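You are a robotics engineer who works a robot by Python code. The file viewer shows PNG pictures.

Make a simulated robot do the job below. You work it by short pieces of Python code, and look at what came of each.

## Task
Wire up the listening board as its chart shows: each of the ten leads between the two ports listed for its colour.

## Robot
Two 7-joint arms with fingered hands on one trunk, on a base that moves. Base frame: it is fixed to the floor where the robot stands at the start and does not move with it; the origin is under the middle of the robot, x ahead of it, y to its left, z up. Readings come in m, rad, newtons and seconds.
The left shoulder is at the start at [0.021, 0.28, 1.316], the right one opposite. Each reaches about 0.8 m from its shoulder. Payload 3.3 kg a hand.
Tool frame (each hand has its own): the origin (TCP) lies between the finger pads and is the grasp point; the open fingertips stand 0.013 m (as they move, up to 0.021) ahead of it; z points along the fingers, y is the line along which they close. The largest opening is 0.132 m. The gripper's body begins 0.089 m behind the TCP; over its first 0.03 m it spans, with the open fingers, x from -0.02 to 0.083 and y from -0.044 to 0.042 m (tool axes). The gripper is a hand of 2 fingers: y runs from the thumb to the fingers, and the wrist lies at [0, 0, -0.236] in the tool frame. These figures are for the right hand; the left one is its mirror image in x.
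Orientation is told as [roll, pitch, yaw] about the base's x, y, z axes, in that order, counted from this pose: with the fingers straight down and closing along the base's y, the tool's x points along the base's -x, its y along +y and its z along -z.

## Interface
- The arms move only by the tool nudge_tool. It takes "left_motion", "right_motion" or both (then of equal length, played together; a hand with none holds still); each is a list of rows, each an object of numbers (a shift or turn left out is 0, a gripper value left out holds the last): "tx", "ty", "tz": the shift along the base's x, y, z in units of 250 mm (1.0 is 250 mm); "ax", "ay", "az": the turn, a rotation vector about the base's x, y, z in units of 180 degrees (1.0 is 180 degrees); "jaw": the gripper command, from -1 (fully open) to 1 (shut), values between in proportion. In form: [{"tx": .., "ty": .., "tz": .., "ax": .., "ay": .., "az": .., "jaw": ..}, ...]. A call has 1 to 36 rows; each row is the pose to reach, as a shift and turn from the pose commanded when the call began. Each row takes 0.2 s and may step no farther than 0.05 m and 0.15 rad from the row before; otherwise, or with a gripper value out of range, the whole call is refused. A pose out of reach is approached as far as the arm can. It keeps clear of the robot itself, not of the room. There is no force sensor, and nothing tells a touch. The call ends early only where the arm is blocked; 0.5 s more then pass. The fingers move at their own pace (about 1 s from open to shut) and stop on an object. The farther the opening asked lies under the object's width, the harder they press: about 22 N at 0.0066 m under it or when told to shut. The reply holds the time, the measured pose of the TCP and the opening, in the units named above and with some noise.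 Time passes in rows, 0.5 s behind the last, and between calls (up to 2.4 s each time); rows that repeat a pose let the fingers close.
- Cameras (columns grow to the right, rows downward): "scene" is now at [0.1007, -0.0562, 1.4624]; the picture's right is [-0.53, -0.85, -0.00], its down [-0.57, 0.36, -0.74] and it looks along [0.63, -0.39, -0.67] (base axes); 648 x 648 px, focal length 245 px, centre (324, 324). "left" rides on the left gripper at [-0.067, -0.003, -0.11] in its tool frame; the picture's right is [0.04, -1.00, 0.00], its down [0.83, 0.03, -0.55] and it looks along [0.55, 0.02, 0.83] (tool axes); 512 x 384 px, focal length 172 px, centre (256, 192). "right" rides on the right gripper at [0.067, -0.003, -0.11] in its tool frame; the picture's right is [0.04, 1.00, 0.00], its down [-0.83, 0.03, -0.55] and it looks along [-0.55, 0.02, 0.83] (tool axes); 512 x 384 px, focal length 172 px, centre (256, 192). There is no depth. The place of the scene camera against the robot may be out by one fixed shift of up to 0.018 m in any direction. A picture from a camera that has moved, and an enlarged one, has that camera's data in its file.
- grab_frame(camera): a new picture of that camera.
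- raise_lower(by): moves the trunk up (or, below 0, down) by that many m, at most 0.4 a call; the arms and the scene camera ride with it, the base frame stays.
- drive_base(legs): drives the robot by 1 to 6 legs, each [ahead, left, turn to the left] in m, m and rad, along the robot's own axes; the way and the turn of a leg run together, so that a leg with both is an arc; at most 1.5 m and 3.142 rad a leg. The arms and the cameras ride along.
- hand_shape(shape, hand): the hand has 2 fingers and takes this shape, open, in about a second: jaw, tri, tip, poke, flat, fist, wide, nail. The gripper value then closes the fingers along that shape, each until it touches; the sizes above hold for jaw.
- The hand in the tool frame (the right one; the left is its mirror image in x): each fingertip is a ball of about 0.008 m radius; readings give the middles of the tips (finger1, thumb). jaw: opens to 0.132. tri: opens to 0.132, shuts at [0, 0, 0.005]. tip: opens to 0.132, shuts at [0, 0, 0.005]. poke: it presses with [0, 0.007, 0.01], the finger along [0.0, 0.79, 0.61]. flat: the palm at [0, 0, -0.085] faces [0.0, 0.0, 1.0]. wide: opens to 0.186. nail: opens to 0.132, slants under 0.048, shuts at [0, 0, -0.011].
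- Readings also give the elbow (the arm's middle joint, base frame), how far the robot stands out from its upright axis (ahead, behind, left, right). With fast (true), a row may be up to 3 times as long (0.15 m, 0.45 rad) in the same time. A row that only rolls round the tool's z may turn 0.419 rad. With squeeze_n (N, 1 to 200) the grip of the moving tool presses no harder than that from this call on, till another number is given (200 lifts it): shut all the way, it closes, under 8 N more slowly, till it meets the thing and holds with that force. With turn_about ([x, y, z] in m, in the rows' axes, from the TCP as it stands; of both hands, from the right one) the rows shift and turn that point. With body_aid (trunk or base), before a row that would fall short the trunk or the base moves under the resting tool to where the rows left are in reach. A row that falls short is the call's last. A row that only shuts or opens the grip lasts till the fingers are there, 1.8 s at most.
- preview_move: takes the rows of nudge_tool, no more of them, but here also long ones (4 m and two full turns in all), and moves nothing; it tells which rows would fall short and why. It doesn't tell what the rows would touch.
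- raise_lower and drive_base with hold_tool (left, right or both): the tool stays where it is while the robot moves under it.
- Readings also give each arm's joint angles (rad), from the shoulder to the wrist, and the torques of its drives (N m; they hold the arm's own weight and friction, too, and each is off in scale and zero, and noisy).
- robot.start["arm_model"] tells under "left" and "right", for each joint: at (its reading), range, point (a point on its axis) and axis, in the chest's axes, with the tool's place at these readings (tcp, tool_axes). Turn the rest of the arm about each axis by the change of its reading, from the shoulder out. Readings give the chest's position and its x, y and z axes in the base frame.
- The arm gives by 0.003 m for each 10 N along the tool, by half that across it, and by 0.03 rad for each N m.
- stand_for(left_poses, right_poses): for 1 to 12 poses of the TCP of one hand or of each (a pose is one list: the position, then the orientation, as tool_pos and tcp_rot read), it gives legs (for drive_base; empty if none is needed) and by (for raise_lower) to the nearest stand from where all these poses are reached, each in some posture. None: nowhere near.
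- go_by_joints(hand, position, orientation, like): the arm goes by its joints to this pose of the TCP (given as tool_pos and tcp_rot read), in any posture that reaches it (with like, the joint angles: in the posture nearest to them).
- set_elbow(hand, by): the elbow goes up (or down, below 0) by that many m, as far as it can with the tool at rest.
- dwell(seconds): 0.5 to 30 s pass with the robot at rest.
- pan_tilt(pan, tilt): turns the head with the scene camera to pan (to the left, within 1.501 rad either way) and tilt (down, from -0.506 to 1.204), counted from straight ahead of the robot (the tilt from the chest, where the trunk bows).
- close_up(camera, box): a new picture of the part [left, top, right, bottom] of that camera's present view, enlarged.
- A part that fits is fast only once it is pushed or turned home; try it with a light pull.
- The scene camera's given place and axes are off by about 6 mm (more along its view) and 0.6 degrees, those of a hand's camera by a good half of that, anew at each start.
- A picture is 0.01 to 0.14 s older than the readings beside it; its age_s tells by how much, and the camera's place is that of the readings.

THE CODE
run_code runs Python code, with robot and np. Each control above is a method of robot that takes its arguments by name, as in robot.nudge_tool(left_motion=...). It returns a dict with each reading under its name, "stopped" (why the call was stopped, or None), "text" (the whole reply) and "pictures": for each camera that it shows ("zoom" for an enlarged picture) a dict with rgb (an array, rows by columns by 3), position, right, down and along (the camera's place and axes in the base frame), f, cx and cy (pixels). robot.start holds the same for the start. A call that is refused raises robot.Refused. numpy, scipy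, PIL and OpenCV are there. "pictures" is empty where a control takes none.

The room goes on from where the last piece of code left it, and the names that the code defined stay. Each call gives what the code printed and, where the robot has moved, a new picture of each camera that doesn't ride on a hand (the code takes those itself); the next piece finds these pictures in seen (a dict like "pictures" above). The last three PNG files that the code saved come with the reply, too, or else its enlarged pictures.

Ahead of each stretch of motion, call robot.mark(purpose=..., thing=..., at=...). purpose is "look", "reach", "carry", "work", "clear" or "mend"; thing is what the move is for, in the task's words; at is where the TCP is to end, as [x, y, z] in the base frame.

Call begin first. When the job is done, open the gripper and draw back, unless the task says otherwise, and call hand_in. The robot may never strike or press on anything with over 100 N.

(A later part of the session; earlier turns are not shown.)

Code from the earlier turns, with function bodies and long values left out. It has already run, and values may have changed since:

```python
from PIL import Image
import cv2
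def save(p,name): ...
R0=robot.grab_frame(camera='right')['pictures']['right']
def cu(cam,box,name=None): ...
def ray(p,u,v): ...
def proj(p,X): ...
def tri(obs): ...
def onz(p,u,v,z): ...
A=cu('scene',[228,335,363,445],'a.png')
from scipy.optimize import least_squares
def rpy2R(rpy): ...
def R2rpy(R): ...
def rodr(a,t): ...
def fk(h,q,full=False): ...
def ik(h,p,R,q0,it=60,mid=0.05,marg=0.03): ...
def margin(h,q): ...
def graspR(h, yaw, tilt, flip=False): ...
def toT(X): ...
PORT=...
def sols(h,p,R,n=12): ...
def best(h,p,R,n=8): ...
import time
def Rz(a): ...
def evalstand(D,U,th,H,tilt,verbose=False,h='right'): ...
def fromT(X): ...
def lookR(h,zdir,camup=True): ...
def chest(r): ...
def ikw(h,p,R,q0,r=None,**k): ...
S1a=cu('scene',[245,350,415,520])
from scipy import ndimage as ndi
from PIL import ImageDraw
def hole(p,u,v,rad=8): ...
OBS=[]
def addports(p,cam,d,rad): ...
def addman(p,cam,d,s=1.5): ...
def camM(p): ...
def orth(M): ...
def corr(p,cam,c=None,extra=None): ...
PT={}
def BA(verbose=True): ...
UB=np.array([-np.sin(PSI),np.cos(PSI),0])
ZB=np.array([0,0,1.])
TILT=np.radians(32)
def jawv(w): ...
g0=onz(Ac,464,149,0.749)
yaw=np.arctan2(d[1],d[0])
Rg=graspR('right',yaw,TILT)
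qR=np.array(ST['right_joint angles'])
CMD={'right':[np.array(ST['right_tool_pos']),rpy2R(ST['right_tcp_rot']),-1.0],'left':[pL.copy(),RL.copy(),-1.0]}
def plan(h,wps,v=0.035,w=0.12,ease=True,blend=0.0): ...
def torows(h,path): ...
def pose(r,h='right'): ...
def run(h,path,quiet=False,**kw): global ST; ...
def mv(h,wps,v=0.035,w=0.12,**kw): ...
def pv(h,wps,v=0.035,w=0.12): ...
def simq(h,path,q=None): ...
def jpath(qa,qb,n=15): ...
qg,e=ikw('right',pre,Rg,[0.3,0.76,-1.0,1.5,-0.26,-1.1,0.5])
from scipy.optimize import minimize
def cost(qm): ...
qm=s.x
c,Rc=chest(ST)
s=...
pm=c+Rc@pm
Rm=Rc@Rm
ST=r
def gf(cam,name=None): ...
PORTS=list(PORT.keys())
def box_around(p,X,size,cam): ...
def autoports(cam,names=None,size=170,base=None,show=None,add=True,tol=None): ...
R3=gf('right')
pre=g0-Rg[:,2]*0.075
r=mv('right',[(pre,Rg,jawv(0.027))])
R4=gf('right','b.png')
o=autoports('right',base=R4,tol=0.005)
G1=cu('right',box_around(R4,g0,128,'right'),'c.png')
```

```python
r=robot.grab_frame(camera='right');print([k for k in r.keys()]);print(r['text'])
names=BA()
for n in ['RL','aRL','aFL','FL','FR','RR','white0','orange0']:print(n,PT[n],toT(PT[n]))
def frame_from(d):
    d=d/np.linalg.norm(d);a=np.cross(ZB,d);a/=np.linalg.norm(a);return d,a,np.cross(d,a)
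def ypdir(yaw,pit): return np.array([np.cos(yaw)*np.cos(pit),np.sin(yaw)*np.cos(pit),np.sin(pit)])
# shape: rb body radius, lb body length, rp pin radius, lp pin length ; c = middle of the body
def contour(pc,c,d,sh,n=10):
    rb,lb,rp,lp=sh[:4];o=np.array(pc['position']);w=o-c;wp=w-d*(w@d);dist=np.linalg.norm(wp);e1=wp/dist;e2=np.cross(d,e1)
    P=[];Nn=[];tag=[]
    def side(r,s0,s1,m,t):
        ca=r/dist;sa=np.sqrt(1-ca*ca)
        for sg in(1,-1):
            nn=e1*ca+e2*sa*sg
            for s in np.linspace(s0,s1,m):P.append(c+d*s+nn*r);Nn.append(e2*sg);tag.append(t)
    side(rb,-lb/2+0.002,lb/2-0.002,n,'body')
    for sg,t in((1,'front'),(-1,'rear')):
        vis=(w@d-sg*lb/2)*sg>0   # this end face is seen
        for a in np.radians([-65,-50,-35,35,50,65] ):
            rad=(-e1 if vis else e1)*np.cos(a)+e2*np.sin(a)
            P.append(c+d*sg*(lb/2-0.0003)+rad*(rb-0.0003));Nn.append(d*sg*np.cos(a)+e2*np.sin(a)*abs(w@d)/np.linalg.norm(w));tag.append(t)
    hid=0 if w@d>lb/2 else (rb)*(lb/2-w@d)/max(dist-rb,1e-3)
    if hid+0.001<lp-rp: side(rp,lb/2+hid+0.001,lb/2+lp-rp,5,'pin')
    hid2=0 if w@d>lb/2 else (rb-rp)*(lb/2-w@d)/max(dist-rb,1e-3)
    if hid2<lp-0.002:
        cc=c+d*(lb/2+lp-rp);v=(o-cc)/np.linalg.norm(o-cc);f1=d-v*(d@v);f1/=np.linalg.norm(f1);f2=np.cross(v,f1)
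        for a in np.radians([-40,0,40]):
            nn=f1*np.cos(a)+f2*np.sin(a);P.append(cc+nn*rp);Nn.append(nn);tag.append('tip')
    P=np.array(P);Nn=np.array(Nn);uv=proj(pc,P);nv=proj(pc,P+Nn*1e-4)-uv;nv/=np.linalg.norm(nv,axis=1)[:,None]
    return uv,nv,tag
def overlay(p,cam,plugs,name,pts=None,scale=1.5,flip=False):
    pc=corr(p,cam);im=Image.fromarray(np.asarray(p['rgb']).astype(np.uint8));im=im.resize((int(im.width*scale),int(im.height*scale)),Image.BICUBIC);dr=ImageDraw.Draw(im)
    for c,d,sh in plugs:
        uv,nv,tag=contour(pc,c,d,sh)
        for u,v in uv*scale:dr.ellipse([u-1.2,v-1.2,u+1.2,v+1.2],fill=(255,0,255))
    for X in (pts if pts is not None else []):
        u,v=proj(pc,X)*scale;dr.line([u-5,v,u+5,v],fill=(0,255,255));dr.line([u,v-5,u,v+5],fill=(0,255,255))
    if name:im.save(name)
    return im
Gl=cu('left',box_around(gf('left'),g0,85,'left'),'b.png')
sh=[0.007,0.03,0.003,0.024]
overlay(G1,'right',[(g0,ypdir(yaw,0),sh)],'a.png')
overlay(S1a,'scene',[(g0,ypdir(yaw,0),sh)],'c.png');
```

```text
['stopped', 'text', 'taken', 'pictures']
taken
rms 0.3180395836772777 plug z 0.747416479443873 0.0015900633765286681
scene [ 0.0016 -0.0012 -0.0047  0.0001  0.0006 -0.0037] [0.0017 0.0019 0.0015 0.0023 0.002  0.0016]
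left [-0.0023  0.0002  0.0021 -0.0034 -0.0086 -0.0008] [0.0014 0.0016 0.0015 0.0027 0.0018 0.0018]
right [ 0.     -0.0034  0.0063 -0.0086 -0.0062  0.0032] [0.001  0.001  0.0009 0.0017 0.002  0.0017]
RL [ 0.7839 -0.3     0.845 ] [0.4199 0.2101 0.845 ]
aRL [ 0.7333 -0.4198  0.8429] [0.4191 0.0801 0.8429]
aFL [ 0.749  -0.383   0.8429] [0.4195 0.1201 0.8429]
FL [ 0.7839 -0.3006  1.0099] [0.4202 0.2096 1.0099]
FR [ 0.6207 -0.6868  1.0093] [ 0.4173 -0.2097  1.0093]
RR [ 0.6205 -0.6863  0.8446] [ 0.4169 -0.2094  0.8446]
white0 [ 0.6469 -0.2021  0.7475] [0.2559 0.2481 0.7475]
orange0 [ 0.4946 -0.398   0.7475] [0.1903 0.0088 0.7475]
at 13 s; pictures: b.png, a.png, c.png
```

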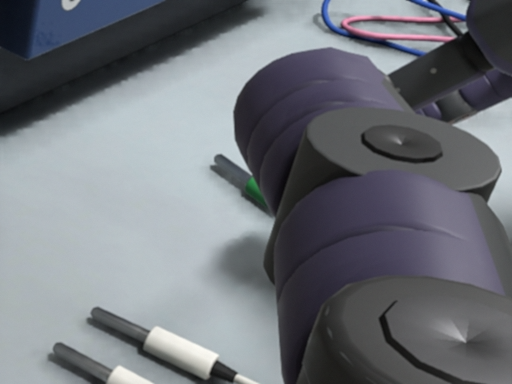

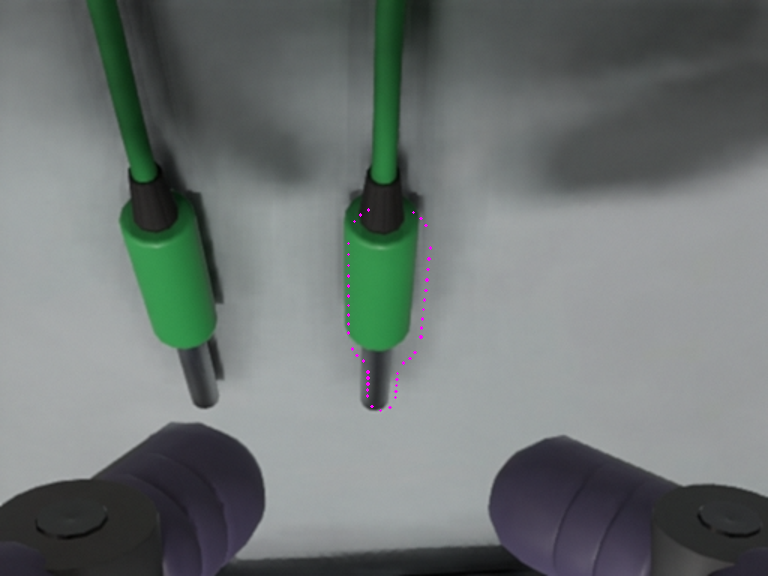

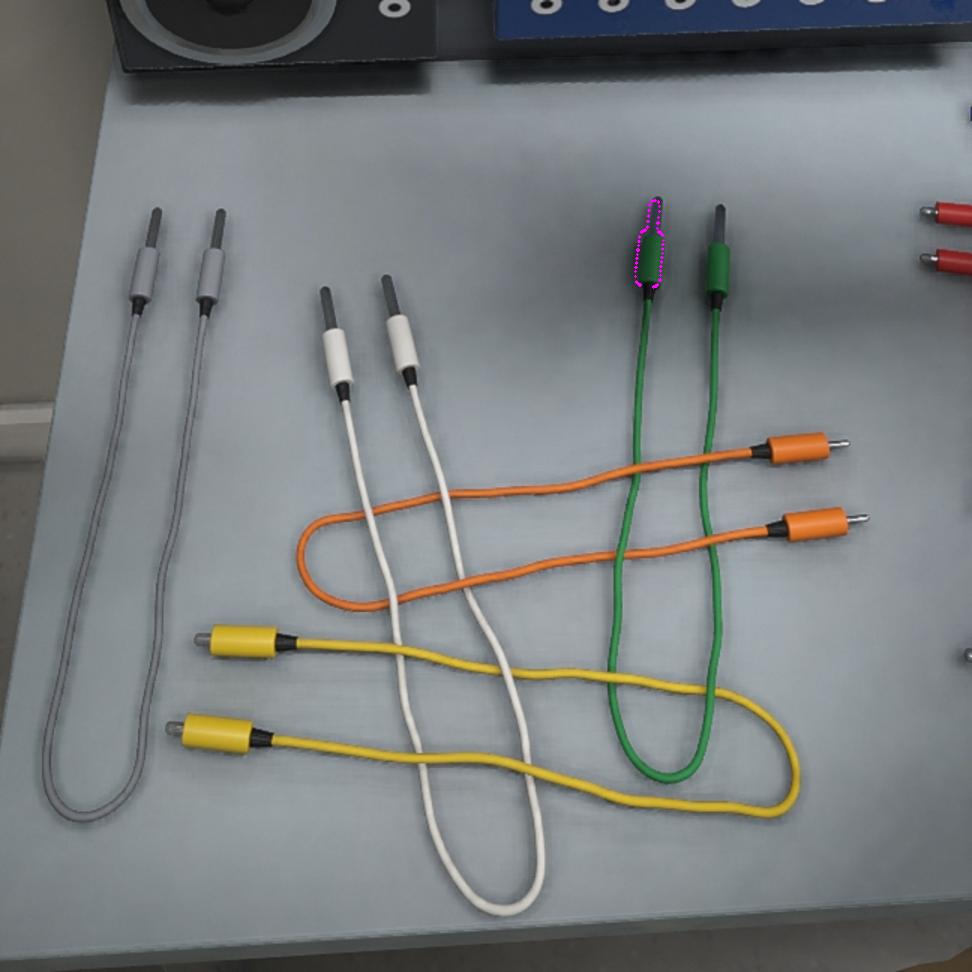

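```python
def lab(p):
    if '_lab' not in p:
        L=cv2.cvtColor(cv2.GaussianBlur(np.asarray(p['rgb']).astype(np.uint8),(0,0),0.8),cv2.COLOR_RGB2LAB).astype(float);L[...,0]*=0.6;p['_lab']=L
    return p['_lab']
def sample(L,uv): return np.stack([ndi.map_coordinates(L[...,k],[uv[...,1]-0.5,uv[...,0]-0.5],order=1,mode='nearest') for k in range(3)],-1)
def edges(p,uv,nv,rng_px,mask=None):
    L=lab(p);s=np.arange(-rng_px,rng_px+0.01,0.5);Q=uv[:,None]+nv[:,None]*s[None,:,None];tv=np.stack([-nv[:,1],nv[:,0]],1)[:,None]
    g=0
    for o in(-1,0,1):g=g+sample(L,Q+tv*o+nv[:,None]*1.0)-sample(L,Q+tv*o-nv[:,None]*1.0)
    g=np.linalg.norm(g/3,axis=-1);gw=g*np.exp(-0.5*(s/(rng_px*0.9))**2);i=gw.argmax(1);i2=np.clip(i,1,len(s)-2);k=np.arange(len(uv))
    a,b,c_=g[k,i2-1],g[k,i2],g[k,i2+1];off=np.clip(0.5*(a-c_)/np.minimum(a-2*b+c_,-1e-6),-1,1)*0.5
    E=uv+nv*(s[i2]+off)[:,None];H,W=L.shape[:2]
    ok=(b>4)&(i>0)&(i<len(s)-1)&(uv[:,0]>3)&(uv[:,0]<W-3)&(uv[:,1]>3)&(uv[:,1]<H-3)
    if mask is not None: ok&=~mask(uv,nv)
    return E,ok
def fitplug(views,c,yaw,pit,sh,freeshape=False,prior=None,rngs=(0.003,0.002,0.0012,0.0008),offs=None,zprior=None,verbose=True):
    """views: list of (pic,cam[,maskfn]); first view is the reference, others get a free 2D offset (prior offs m)"""
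    pcs=[corr(v[0],v[1]) for v in views];nV=len(views);offs=offs or [1e-5]+[0.001]*(nV-1)
    x=np.r_[c,yaw,pit,sh[:4],np.zeros(2*nV)];x00=x.copy()
    prior=prior or [0.01,0.3,0.3]
    def shifted(pc,o):
        q=dict(pc);q['position']=pc['position']+pc['right']*o[0]+pc['down']*o[1];return q
    for rg in rngs:
        M=[]
        for j,(v,pc) in enumerate(zip(views,pcs)):
            pcj=shifted(pc,x[9+2*j:11+2*j]);uv,nv,tag=contour(pcj,x[:3],ypdir(x[3],x[4]),x[5:9]);sc=pc['f']/((x[:3]-pc['position'])@pc['along'])
            E,ok=edges(v[0],uv,nv,max(2,rg*sc),v[2] if len(v)>2 else None);M.append((E,nv,ok,tag))
        def f(y):
            res=[]
            for j,pc in enumerate(pcs):
                E,nv,ok,tag=M[j];uv,_,tg=contour(shifted(pc,y[9+2*j:11+2*j]),y[:3],ypdir(y[3],y[4]),y[5:9])
                if len(tg)!=len(tag):
                    uv2=E.copy();m=min(len(uv),32);uv2[:m]=uv[:m]
                    if tg[-1]=='tip' and tag[-1]=='tip':uv2[-3:]=uv[-3:]
                    uv=uv2
                res.append((((uv-E)*nv).sum(1)/0.7)[ok]);res.append(y[9+2*j:11+2*j]/offs[j])
            res+=[(y[:3]-x00[:3])/prior[0],[(y[3]-x00[3])/prior[1],(y[4]-x00[4])/prior[2]],(y[5:9]-x00[5:9])/(np.array([.002,.005,.001,.005]) if freeshape else 1e-5)]
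            if zprior is not None:res.append([(y[2]-zprior[0])/zprior[1]])
            return np.concatenate(res)
        nd=sum(m[2].sum() for m in M)
        def loss(z):
            rho=np.zeros((3,len(z)));t=1+z;rho[0]=np.log(t);rho[1]=1/t;rho[2]=-1/t**2
            isd=np.concatenate([np.r_[np.ones(m[2].sum()),0,0] for m in M]);isd=np.r_[isd,np.zeros(len(z)-len(isd))]>0
            rho[0,~isd]=z[~isd];rho[1,~isd]=1;rho[2,~isd]=0;return rho
        s=least_squares(f,x,loss=loss,f_scale=2.0,x_scale=np.r_[[.001]*3,.03,.03,[.001]*(4+2*nV)],max_nfev=15);x=s.x
    sd=np.sqrt(np.diag(np.linalg.pinv(s.jac.T@s.jac)))
    if verbose:print('fit c',x[:3],'T',toT(x[:3]),'yaw %.3f pit %.3f'%(x[3],x[4]),'sd',np.round(sd[:3]*1000,1),np.round(sd[3:5],3),'shape',np.round(x[5:9]*1000,1),'offs',np.round(x[9:]*1000,1),'inl',int((np.abs(s.fun)<2).sum()),'/',len(s.fun))
    return dict(c=x[:3],yaw=x[3],pit=x[4],d=ypdir(x[3],x[4]),sh=x[5:9],sd=sd,offs=x[9:])
t=time.time()
Sg=cu('scene',box_around(seen['scene'],g0,108,'scene'))
G3=R3
F=fitplug([(G1,'right'),(S1a,'scene'),(A,'scene'),(R3,'right')],g0-UB*0.001,yaw,0,[0.0063,0.028,0.0028,0.024],freeshape=True,offs=[0.0003,0.0007,0.0007,0.0007])
print(time.time()-t)
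overlay(G1,'right',[(F['c'],F['d'],F['sh'])],'a.png');
Rc1=corr(G1,'right');g1=onz(Rc1,112,182,F['c'][2])
F1=fitplug([(G1,'right'),(S1a,'scene'),(A,'scene'),(R3,'right')],g1,yaw,0,[0.0063,0.028,0.0028,0.024],freeshape=True,offs=[0.0003,0.0007,0.0007,0.0007])
overlay(G1,'right',[(F['c'],F['d'],F['sh']),(F1['c'],F1['d'],F1['sh'])],'a.png');
```

```text
fit c [ 0.621  -0.3875  0.7466] T [0.303  0.0669 0.7466] yaw -0.640 pit 0.024 sd [0.8 0.6 1. ] [0.002 0.016] shape [ 6.3 30.3  2.9 28.2] offs [ 0.1  0.2 -0.4  0.4  0.4  0.2 -0.3 -0.6] inl 196 / 196
3.741940498352051
fit c [ 0.5991 -0.4181  0.7474] T [0.2945 0.0303 0.7474] yaw -0.627 pit -0.004 sd [0.6 0.6 0.8] [0.003 0.011] shape [ 6.3 30.6  3.  29.1] offs [-0.   0.2 -0.6  0.4  0.2  0.2 -0.2 -0.7] inl 194 / 195
at 13 s; pictures: a.png
```

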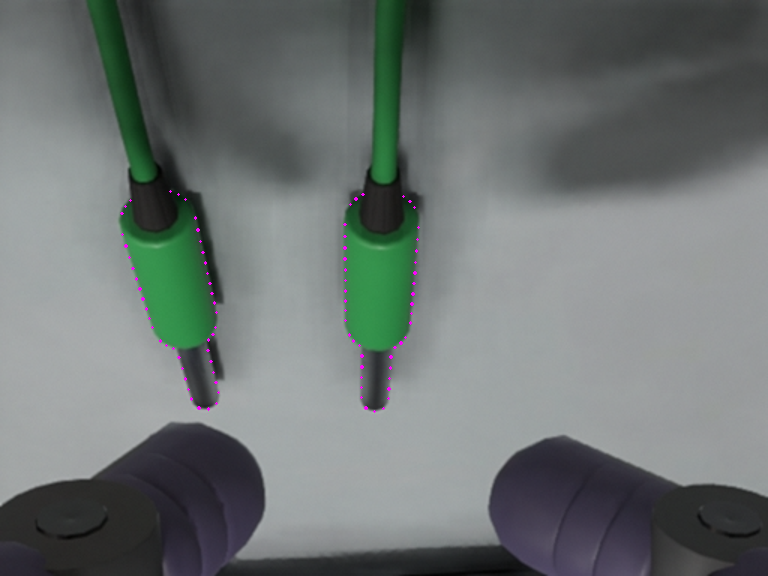

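```python
t=time.time();ps=[gf('right') for i in range(10)];print(time.time()-t)
X=np.array([p['position'] for p in ps]);print(X.mean(0),X.std(0)*1000);Av=np.array([p['along'] for p in ps]);print(Av.std(0))
p,R=pose(ST);print(R.T@(X.mean(0)-p),R.T@camM(ps[0]))
for pic,rr in((R0,robot.start),):
    p,R=pose(rr);print(R.T@(pic['position']-p),R.T@camM(pic))
print(G1['position'],R4['position'])
print(open('now.json').read()[:1500])
```

```text
3.2538650035858154
[ 0.495  -0.2955  0.8717] [0. 0. 0.]
[0. 0. 0.]
[ 0.0682 -0.0018 -0.1104] [[ 0.0409 -0.8327 -0.5521]
 [ 0.9992  0.0351  0.021 ]
 [ 0.002  -0.5525  0.8334]]
[ 0.0668 -0.0017 -0.1096] [[ 0.0412 -0.8312 -0.5545]
 [ 0.9991  0.0345  0.0225]
 [ 0.0004 -0.5549  0.8318]]
[ 0.495  -0.2955  0.8717] [ 0.495  -0.2955  0.8717]
{"scene": "pics/055_scene"}
at 13 s; pictures: none, as the robot has not moved
```

```python
ZT=0.7405
MS=[]
def notemount(r,pic):
    p,R=pose(r);MS.append((R.T@(pic['position']-p),orth(R.T@camM(pic))))
notemount(robot.start,R0);notemount(ST,R4)
def mount():
    t=np.mean([m[0] for m in MS],0);M=orth(np.mean([m[1] for m in MS],0));return t,M
def toolfrom(pic):
    t,M=mount();R=orth(camM(pic))@M.T;return pic['position']-R@t,R
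gc=F['c'].copy();gc[2]=ZT+0.0085
Rg=graspR('right',F['yaw'],TILT);BALL=0.0042
tcp=gc-Rg[:,2]*BALL
err=pose(ST)[0]-CMD['right'][0]
r=mv('right',[(tcp-Rg[:,2]*0.016-err*0.7,Rg,jawv(0.022))],v=0.02);print(r['right_fingertips'])
R5=gf('right');notemount(r,R5);print(MS[-1][0],toolfrom(R5)[0]-CMD['right'][0])
G2=cu('right',box_around(R5,F['c'],128,'right'))
p,R=pose(r);tips=[p+R@np.array(x) for x in r['right_fingertips']]
overlay(G2,'right',[(F['c'],F['d'],F['sh'])],'a.png',pts=tips)
Gl=cu('left',box_around(gf('left'),g0,85,'left'),'b.png')
```

```text
t 14.3 n 4 T [0.292  0.0689 0.765 ] err mm [-1.7 -0.2  0.2] rot [-0.001 -0.001  0.   ] gap 0.022 q [ 0.39  0.68 -1.03  1.47 -0.3  -1.17  0.45]
[[-0.0001, 0.0189, 0.0057], [0.0001, -0.0185, 0.0047]]
[ 0.0668 -0.0016 -0.1099] [-0.0014 -0.0004  0.0003]
at 14 s; pictures: scene, a.png, b.png
```

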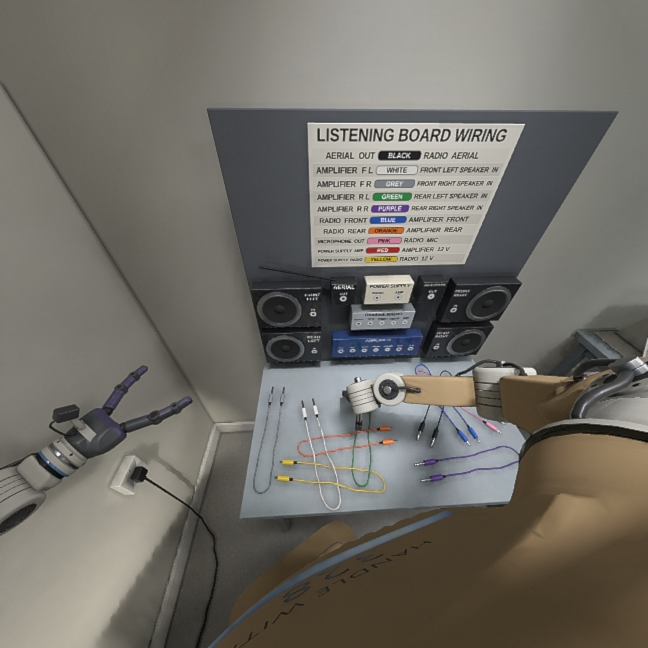

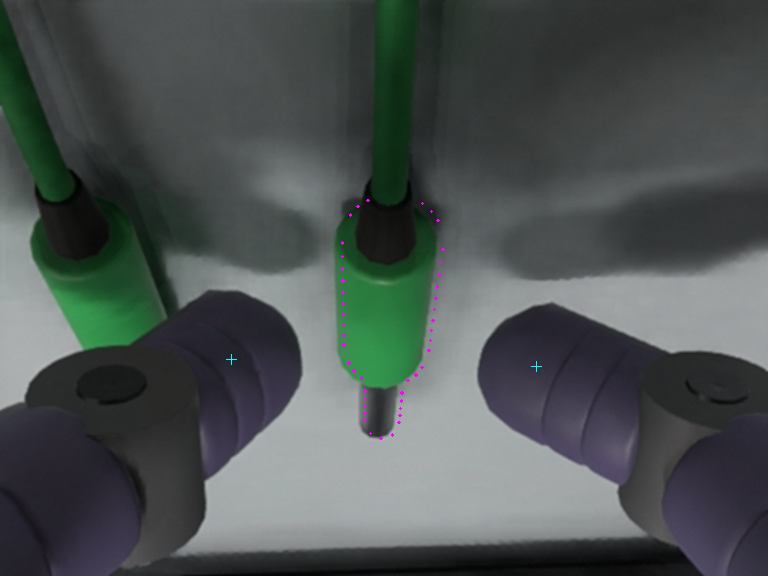

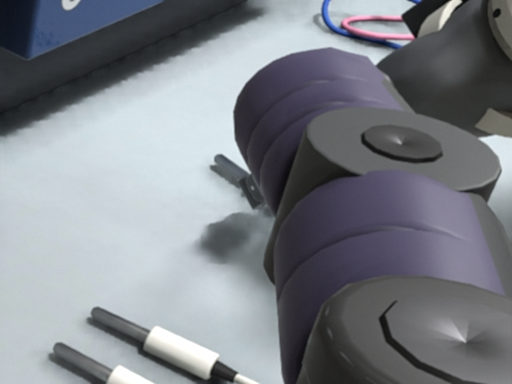

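```python
pc=corr(G2,'right');p,R=toolfrom(R5)
for uv in ((112,383),(717,384)):
    o,d=ray(pc,uv[0]/1.5,uv[1]/1.5);o=R.T@(o-p);d=R.T@d
    for xf in (0.008,0.011,0.014):print(xf,o+d*(xf-o[0])/d[0])
pc=corr(R5,'right');save(R5,'a.png')
print(R.T@(F1['c']-p),R.T@(F['c']-p))
Sx=cu('scene',[330,360,438,468],'b.png')
```

```text
0.008 [ 0.008  -0.0283 -0.0131]
0.011 [ 0.011  -0.0269 -0.0177]
0.014 [ 0.014  -0.0256 -0.0223]
0.008 [ 0.008   0.0357 -0.0096]
0.011 [ 0.011   0.0338 -0.0143]
0.014 [ 0.014   0.0319 -0.0191]
[-0.0004 -0.0368  0.0211] [0.0006 0.0008 0.0214]
at 14 s; pictures: a.png, b.png
```

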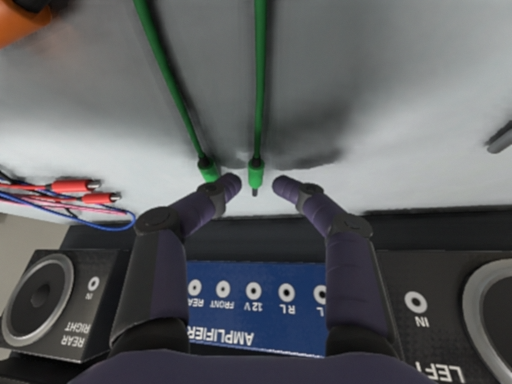

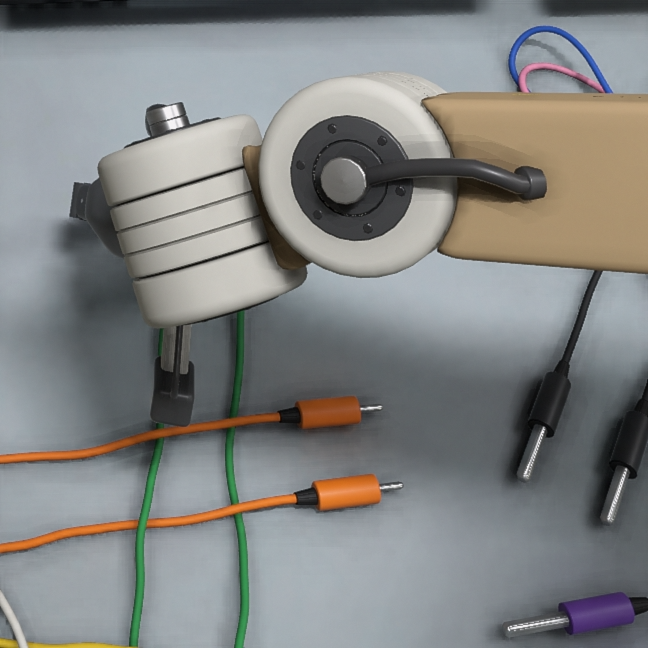

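```python
err=(toolfrom(R5)[0]+pose(ST)[0])/2-CMD['right'][0]
BALL=0.005;tcp=gc-Rg[:,2]*BALL-Rg[:,1]*0.0005
path=plan('right',[(tcp-err,Rg,None)],v=0.009);path+=[path[-1],(path[-1][0],Rg,1.0)]
r=run('right',path);print(r['right_fingertips'],r['right_joint torques'])
R6=gf('right');notemount(r,R6);print(MS[-1][0],toolfrom(R6)[0]-CMD['right'][0],toolfrom(R6)[0]-tcp)
G2=cu('right',box_around(R6,F['c'],128,'right'))
p,R=pose(r);tips=[p+R@np.array(x) for x in r['right_fingertips']]
overlay(G2,'right',[(F['c'],F['d'],F['sh'])],'a.png',pts=tips);
```

```text
t 16.5 n 4 T [0.3008 0.0662 0.7559] err mm [-1.5 -1.3  2.9] rot [-0.002 -0.    -0.001] gap 0.0072 q [ 0.41  0.66 -1.06  1.4  -0.27 -1.12  0.43]
[[-0.0003, 0.0112, 0.0045], [-0.0002, -0.0103, 0.0037]] [6.26, 3.83, 2.75, 3.05, 0.25, 0.2, 0.07]
[ 0.0694 -0.0016 -0.1097] [-0.0024 -0.0005  0.002 ] [-0.0008 -0.0002  0.0017]
at 17 s; pictures: scene, a.png
```

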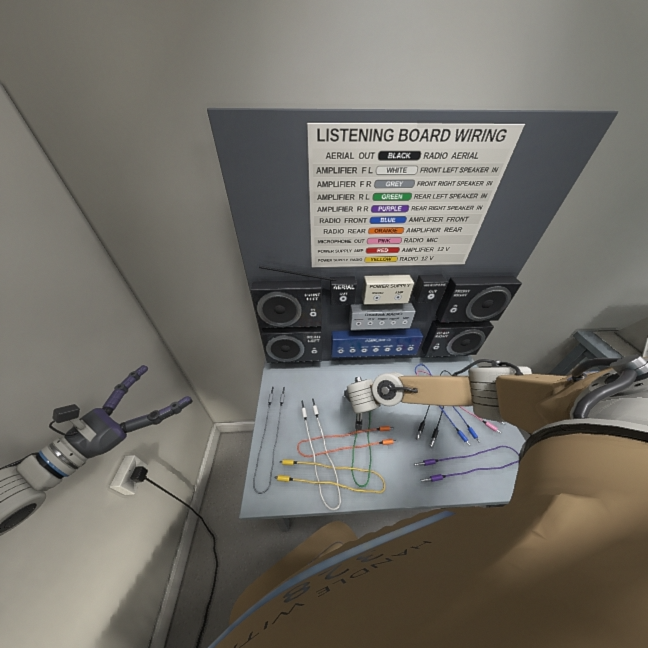

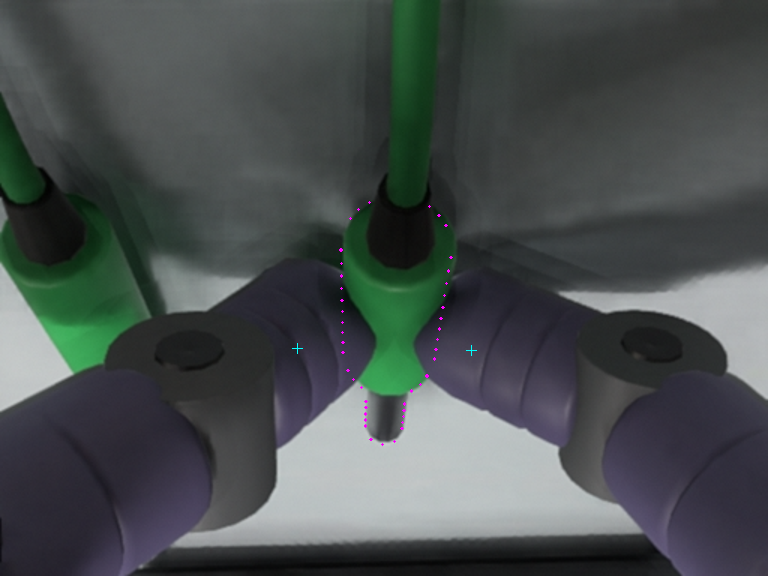

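```python
robot.mark(purpose='mend',thing='green lead, first plug: grip lower',at=tcp.tolist())
p0=CMD['right'][0].copy();jo=jawv(0.020)
r=run('right',[(p0,Rg,jo),(p0-ZB*0.0015,Rg,jo),(p0-ZB*0.003,Rg,jo)]);print(r['right_fingertips'],r['right_joint torques'])
R6=gf('right');notemount(r,R6);print(MS[-1][0],toolfrom(R6)[0]-CMD['right'][0],toolfrom(R6)[0]-tcp)
G2=cu('right',box_around(R6,F['c'],128,'right'))
p,R=pose(r);tips=[p+R@np.array(x) for x in r['right_fingertips']];print(tips)
overlay(G2,'right',[(F['c'],F['d'],F['sh'])],'a.png',pts=tips);
```

```text
t 18.2 n 3 T [0.3014 0.0656 0.7532] err mm [-1.1 -2.1  3.2] rot [-0.008  0.001 -0.002] gap 0.0195 q [ 0.42  0.65 -1.07  1.38 -0.27 -1.11  0.43]
[[-0.0004, 0.0077, 0.0026], [0.0001, -0.0146, 0.0035]] [6.66, 2.24, 2.75, 2.95, 0.22, 0.65, 0.13]
[ 0.068  -0.002  -0.1096] [-0.0013 -0.0022  0.0027] [ 0.0003 -0.0019 -0.0005]
[array([ 0.6251, -0.383 ,  0.7512]), array([ 0.6118, -0.4009,  0.7503])]
at 18 s; pictures: scene, a.png
```

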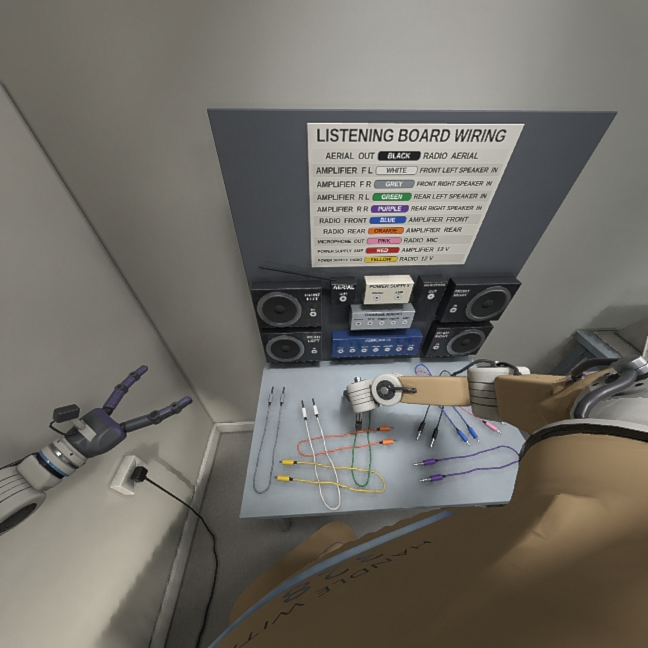

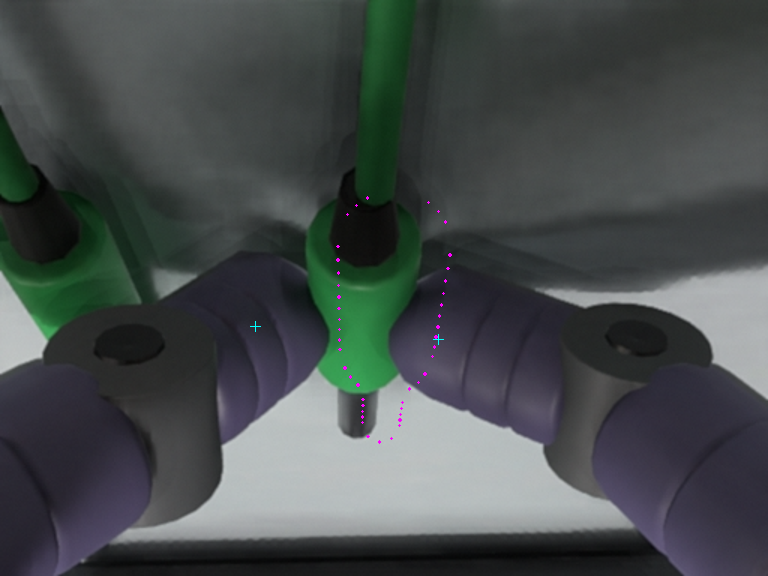

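```python
p0=CMD['right'][0].copy();jo=jawv(0.022)
r=run('right',[(p0+ZB*0.005,Rg,jo),(p0+ZB*0.015-Rg[:,2]*0.003,Rg,jo),(p0+ZB*0.02-Rg[:,2]*0.015,Rg,jo),(p0+ZB*0.02-Rg[:,2]*0.025,Rg,jo)]);print(r['right_fingertips'])
r=robot.hand_shape(shape='nail',hand='right');ST=r;print(r['right_fingertips'],r['right_finger_gap'],r['clock'])
CMD['right'][2]=-1.0
R7=gf('right','a.png');notemount(r,R7)
G3=cu('right',box_around(R7,F['c'],128,'right'))
F2=fitplug([(G3,'right')],F['c']-UB*0.003,F['yaw'],0,F['sh'],zprior=(0.747,0.0005),prior=[0.01,0.3,0.01])
overlay(G3,'right',[(F2['c'],F2['d'],F2['sh'])],'b.png');
```

```text
t 21.3 n 4 T [0.2883 0.0706 0.7919] err mm [-0.7 -0.4  0.7] rot [-0.     0.001 -0.001] gap 0.0221 q [ 0.34  0.7  -0.91  1.6  -0.41 -1.25  0.47]
[[-0.0006, 0.0192, 0.0048], [-0.0002, -0.0199, 0.0053]]
[[-0.0001, 0.0732, 0.0058], [0.0002, -0.0736, 0.0056]] 0.125 22.2
fit c [ 0.6208 -0.3885  0.7474] T [0.3032 0.0659 0.7474] yaw -0.661 pit 0.011 sd [0.3 0.3 0.3] [0.002 0.005] shape [ 6.3 30.3  3.  28.2] offs [ 0. -0.] inl 56 / 56
at 22 s; pictures: scene, a.png, b.png
```

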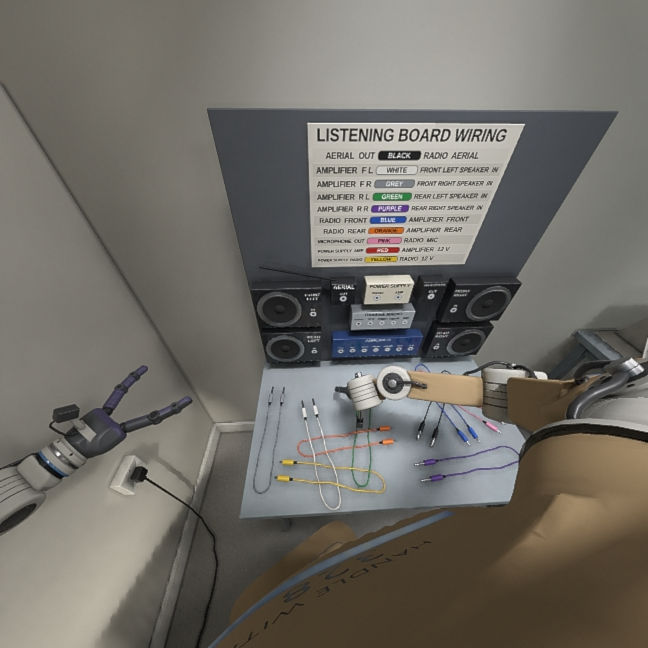

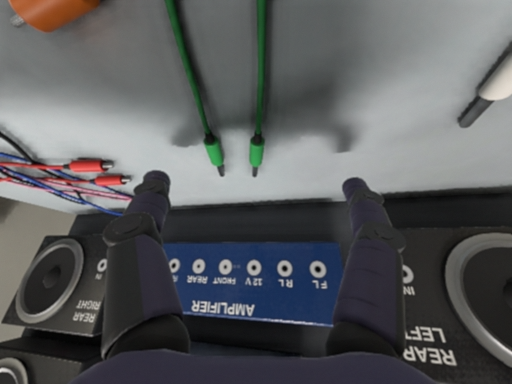

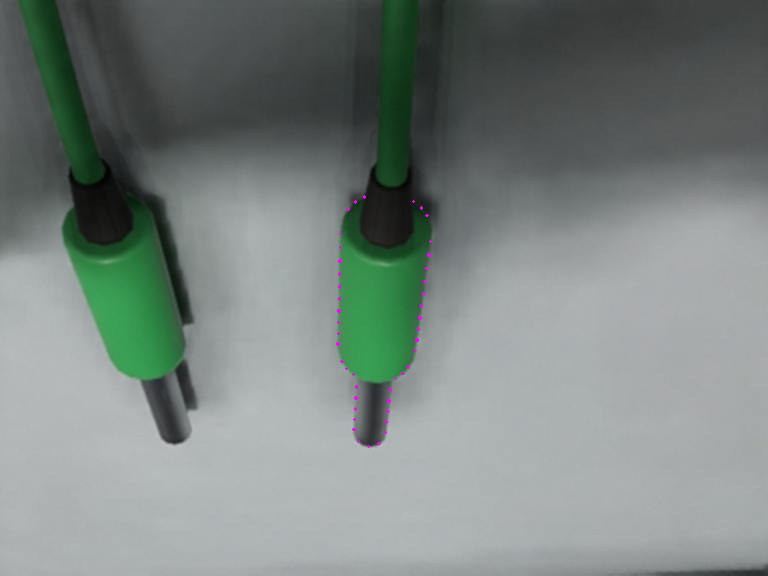

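```python
robot.mark(purpose='reach',thing='green lead, first plug',at=F2['c'].tolist())
Rg=graspR('right',F2['yaw'],TILT);gc=F2['c'].copy()
p1=gc-Rg[:,2]*0.03
p0=CMD['right'][0]
r=run('right',[(p0,Rg,0.0),(p0*0.7+p1*0.3,Rg,jawv(0.023)),(p0*0.3+p1*0.7,Rg,jawv(0.023)),(p1,Rg,jawv(0.023)),(p1,Rg,jawv(0.023))]);print(r['right_fingertips'])
R7=gf('right','a.png');notemount(r,R7)
G3=cu('right',box_around(R7,F['c']-Rg[:,2]*0.02,128,'right'))
p,R=pose(r);tips=[p+R@np.array(x) for x in r['right_fingertips']];print(tips)
overlay(G3,'right',[(F2['c'],F2['d'],F2['sh'])],'b.png',pts=tips);
Gl=cu('left',box_around(gf('left'),p1,85,'left'),'c.png')
```

```text
t 23.7 n 5 T [0.2877 0.0696 0.7739] err mm [-0.4 -0.5  1.1] rot [-0.001  0.003  0.002] gap 0.06 q [ 0.39  0.69 -1.    1.53 -0.38 -1.22  0.52]
[[-0.0007, 0.0298, -0.0105], [0.0002, -0.0429, 0.003]]
[array([ 0.6223, -0.3526,  0.7831]), array([ 0.5827, -0.414 ,  0.7714])]
at 24 s; pictures: scene, a.png, b.png, c.png
```

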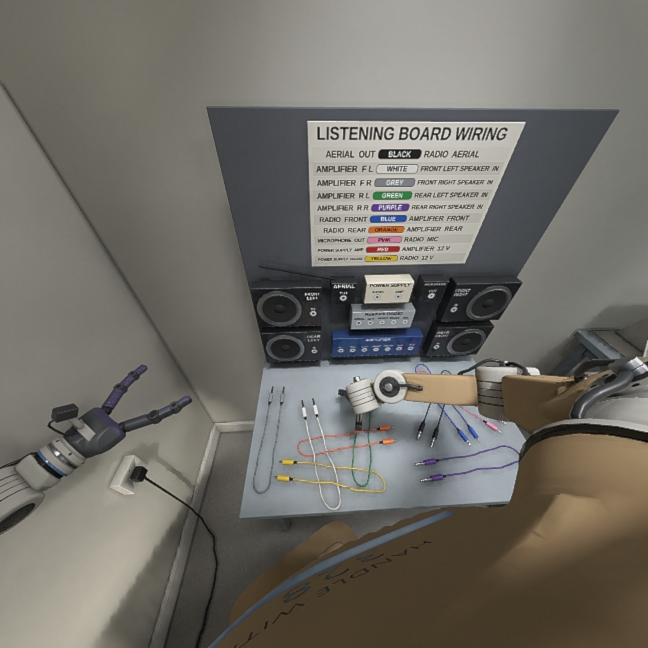

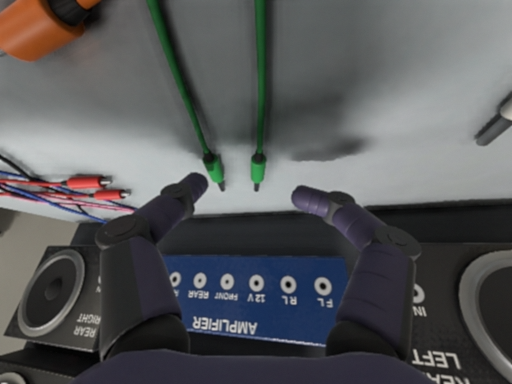

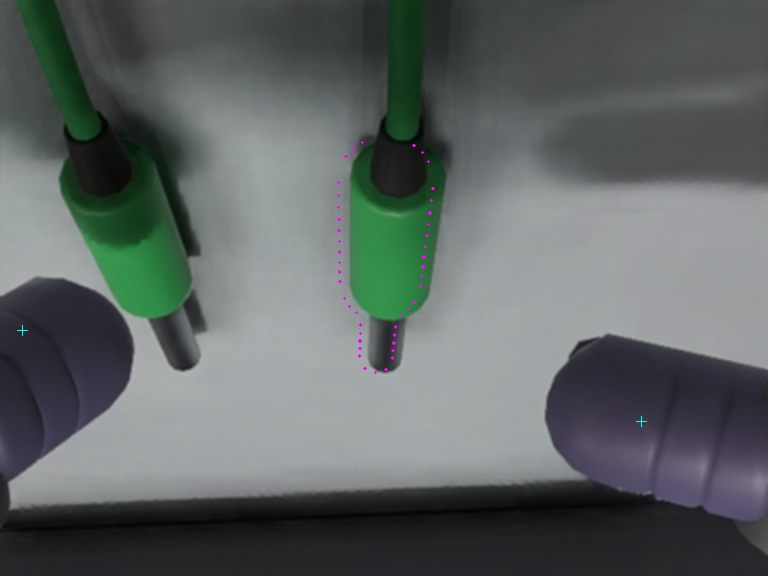

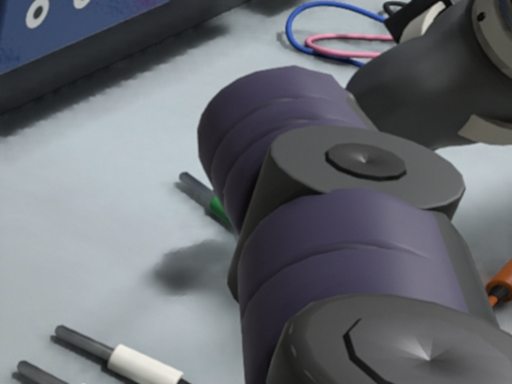

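```python
R7=gf('right','a.png');print(R7['position'],R7['age_s'])
G3=cu('right',box_around(R7,F['c']-Rg[:,2]*0.02,128,'right'))
overlay(G3,'right',[(F2['c'],F2['d'],F2['sh'])],'b.png');print(seen['scene']['position'])
```

```text
[ 0.5155 -0.3091  0.8313] 0.09
[ 0.2822 -0.0884  1.4626]
at 24 s; pictures: a.png, b.png
```

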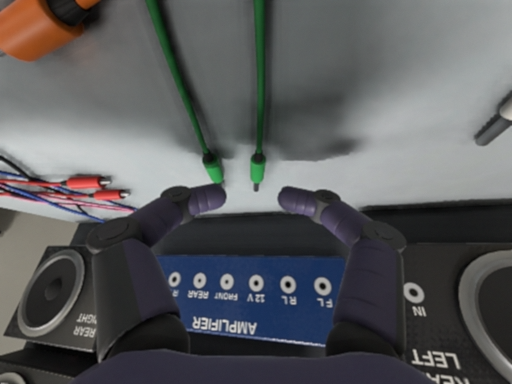

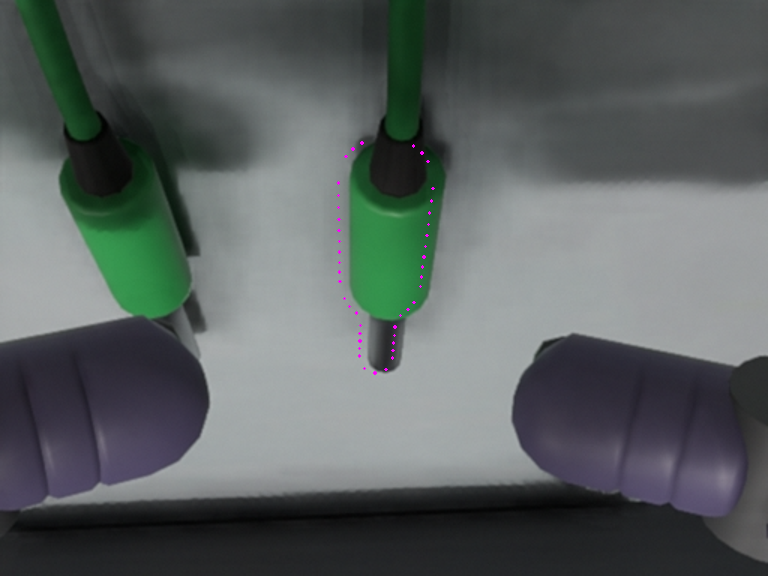

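```python
r=robot.dwell(seconds=0.5);ST=r;print(r['right_fingertips'],r['right_finger_gap'],r['clock'])
R7=gf('right','a.png');notemount(r,R7);print(R7['position'],MS[-1][0])
G3=cu('right',[205,160,305,235])
p,R=pose(r);tips=[p+R@np.array(x) for x in r['right_fingertips']];print(tips)
overlay(G3,'right',[(F2['c'],F2['d'],F2['sh'])],'b.png',pts=tips);
```

```text
[[-0.0004, 0.0154, -0.0115], [0.0005, -0.0212, -0.0129]] 0.0238 24.7
[ 0.5155 -0.3091  0.8313] [ 0.0681 -0.0015 -0.11  ]
[array([ 0.6129, -0.3634,  0.7838]), array([ 0.5893, -0.3914,  0.7846])]
at 25 s; pictures: scene, a.png, b.png
```

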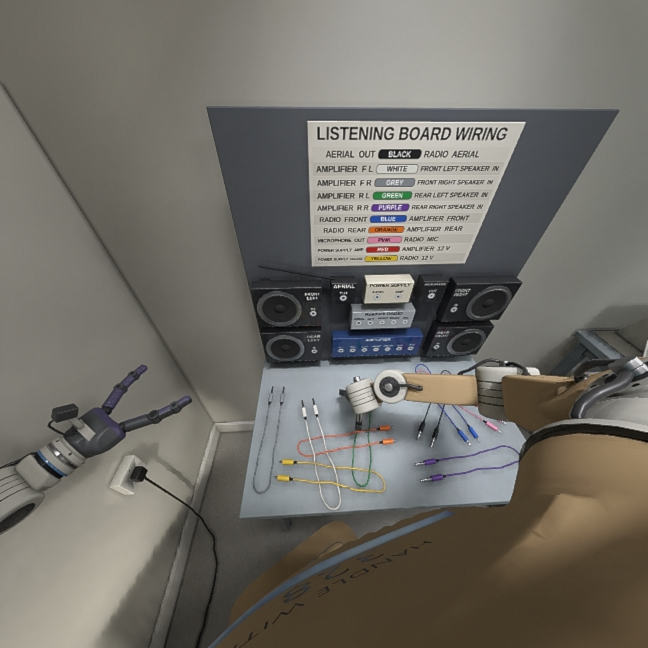

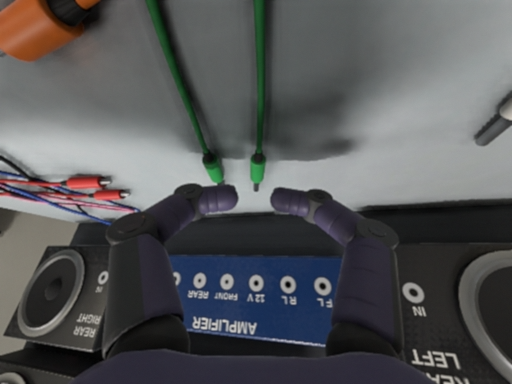

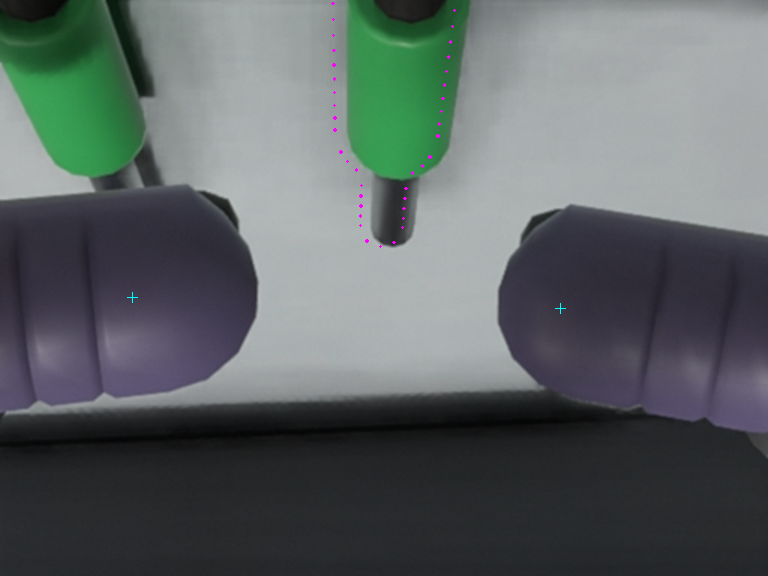

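```python
robot.mark(purpose='mend',thing='green lead, first plug: grip lower',at=F2['c'].tolist())
G3=cu('right',box_around(R7,F['c'],128,'right'))
F2=fitplug([(G3,'right')],F2['c']+UB*0.001,F2['yaw'],0,F['sh'],zprior=(0.747,0.0005),prior=[0.01,0.3,0.01])
r=robot.hand_shape(shape='jaw',hand='right');ST=r;CMD['right'][2]=-1.0
p0=CMD['right'][0].copy();jo=jawv(0.021);p1=p0+ZB*0.008
gc=F2['c'].copy();gc[2]=ZT+0.008;tcp=gc-Rg[:,2]*0.005
err=np.array([-0.0007,-0.0004,0.0007])
r=run('right',[(p1,Rg,-1.0),(p1,Rg,jo)]);print(r['right_fingertips'])
pd=tcp-err-ZB*0.002
path=plan('right',[(pd-Rg[:,2]*0.012,Rg,jo,0.014),(pd,Rg,jo,0.006)])
r=run('right',path);print(r['right_fingertips'],r['right_joint torques'])
R6=gf('right');notemount(r,R6);print(MS[-1][0],toolfrom(R6)[0]-CMD['right'][0],toolfrom(R6)[0]-tcp)
G2=cu('right',box_around(R6,F['c'],128,'right'))
p,R=pose(r);tips=[p+R@np.array(x) for x in r['right_fingertips']];print(tips)
overlay(G2,'right',[(F2['c'],F2['d'],F2['sh'])],'a.png',pts=tips+[F2['c']]);
```

```text
fit c [ 0.6216 -0.3872  0.7473] T [0.3034 0.0674 0.7473] yaw -0.661 pit 0.011 sd [0.4 0.3 0.3] [0.001 0.004] shape [ 6.3 30.3  3.  28.2] offs [ 0. -0.] inl 57 / 57
t 28.3 n 2 T [0.2877 0.0702 0.782 ] err mm [-0.1  0.1  1.2] rot [-0.001  0.003  0.002] gap 0.0202 q [ 0.37  0.69 -0.96  1.56 -0.42 -1.24  0.52]
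[[0.0001, 0.0111, 0.003], [0.0006, -0.0165, 0.0025]]
t 29.6 n 5 T [0.3008 0.0697 0.755 ] err mm [-0.1  1.   5. ] rot [-0.006  0.002 -0.   ] gap 0.0224 q [ 0.43  0.65 -1.07  1.38 -0.31 -1.13  0.48]
[[0.0003, 0.018, 0.0045], [-0.0006, -0.019, 0.0051]] [6.21, 3.14, 2.67, 1.04, 0.27, 0.85, 0.09]
[ 0.0678 -0.0034 -0.1104] [-0.0011  0.0002  0.0052] [-0.0004  0.0006  0.0025]
[array([ 0.6328, -0.3712,  0.7509]), array([ 0.611 , -0.4011,  0.7511])]
at 30 s; pictures: scene, a.png
```

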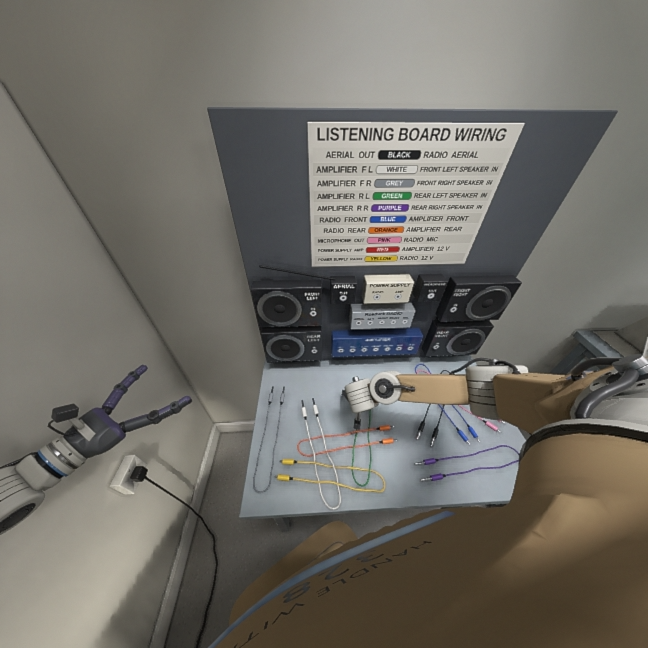

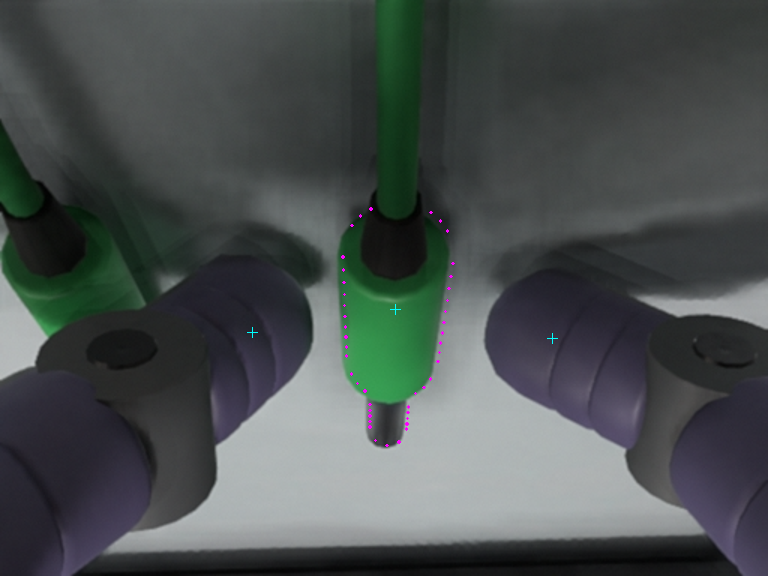

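```python
p0=CMD['right'][0]+ZB*0.002
r=run('right',[(p0,Rg,jo),(p0,Rg,1.0)],squeeze_n=12);print(r['right_fingertips'],r['right_joint torques'])
def snap(name,size=128):
    global RP
    RP=gf('right');notemount(ST,RP)
    z=cu('right',[256-size//2,178-size*3//8,256+size//2,178+size*3//8],name);return z
z1=snap('a.png')
r=run('right',[(p0+ZB*0.004,Rg,1.0),(p0+ZB*0.010,Rg,1.0),(p0+ZB*0.018,Rg,1.0),(p0+ZB*0.026,Rg,1.0)]);print(r['right_fingertips'])
z2=snap('b.png')
Gl=cu('left',box_around(gf('left'),p0+ZB*0.02,85,'left'),'c.png')
```

```text
t 30.5 n 2 T [0.3016 0.0688 0.754 ] err mm [ 0.3 -0.1  2. ] rot [-0.006  0.002 -0.   ] gap 0.0089 q [ 0.43  0.65 -1.07  1.39 -0.31 -1.13  0.48]
[[-0.0002, 0.012, 0.0047], [0.0003, -0.0154, 0.0056]] [5.72, 3.09, 2.52, 2.49, 0.18, 0.76, 0.14]
t 32.3 n 4 T [0.3004 0.0681 0.7784] err mm [-1.1 -0.3  0.4] rot [-0.002  0.002  0.004] gap 0.0076 q [ 0.4   0.68 -0.96  1.5  -0.41 -1.2   0.5 ]
[[-0.0002, 0.0099, 0.0052], [0.0005, -0.0131, 0.0049]]
at 33 s; pictures: scene, a.png, b.png, c.png
```

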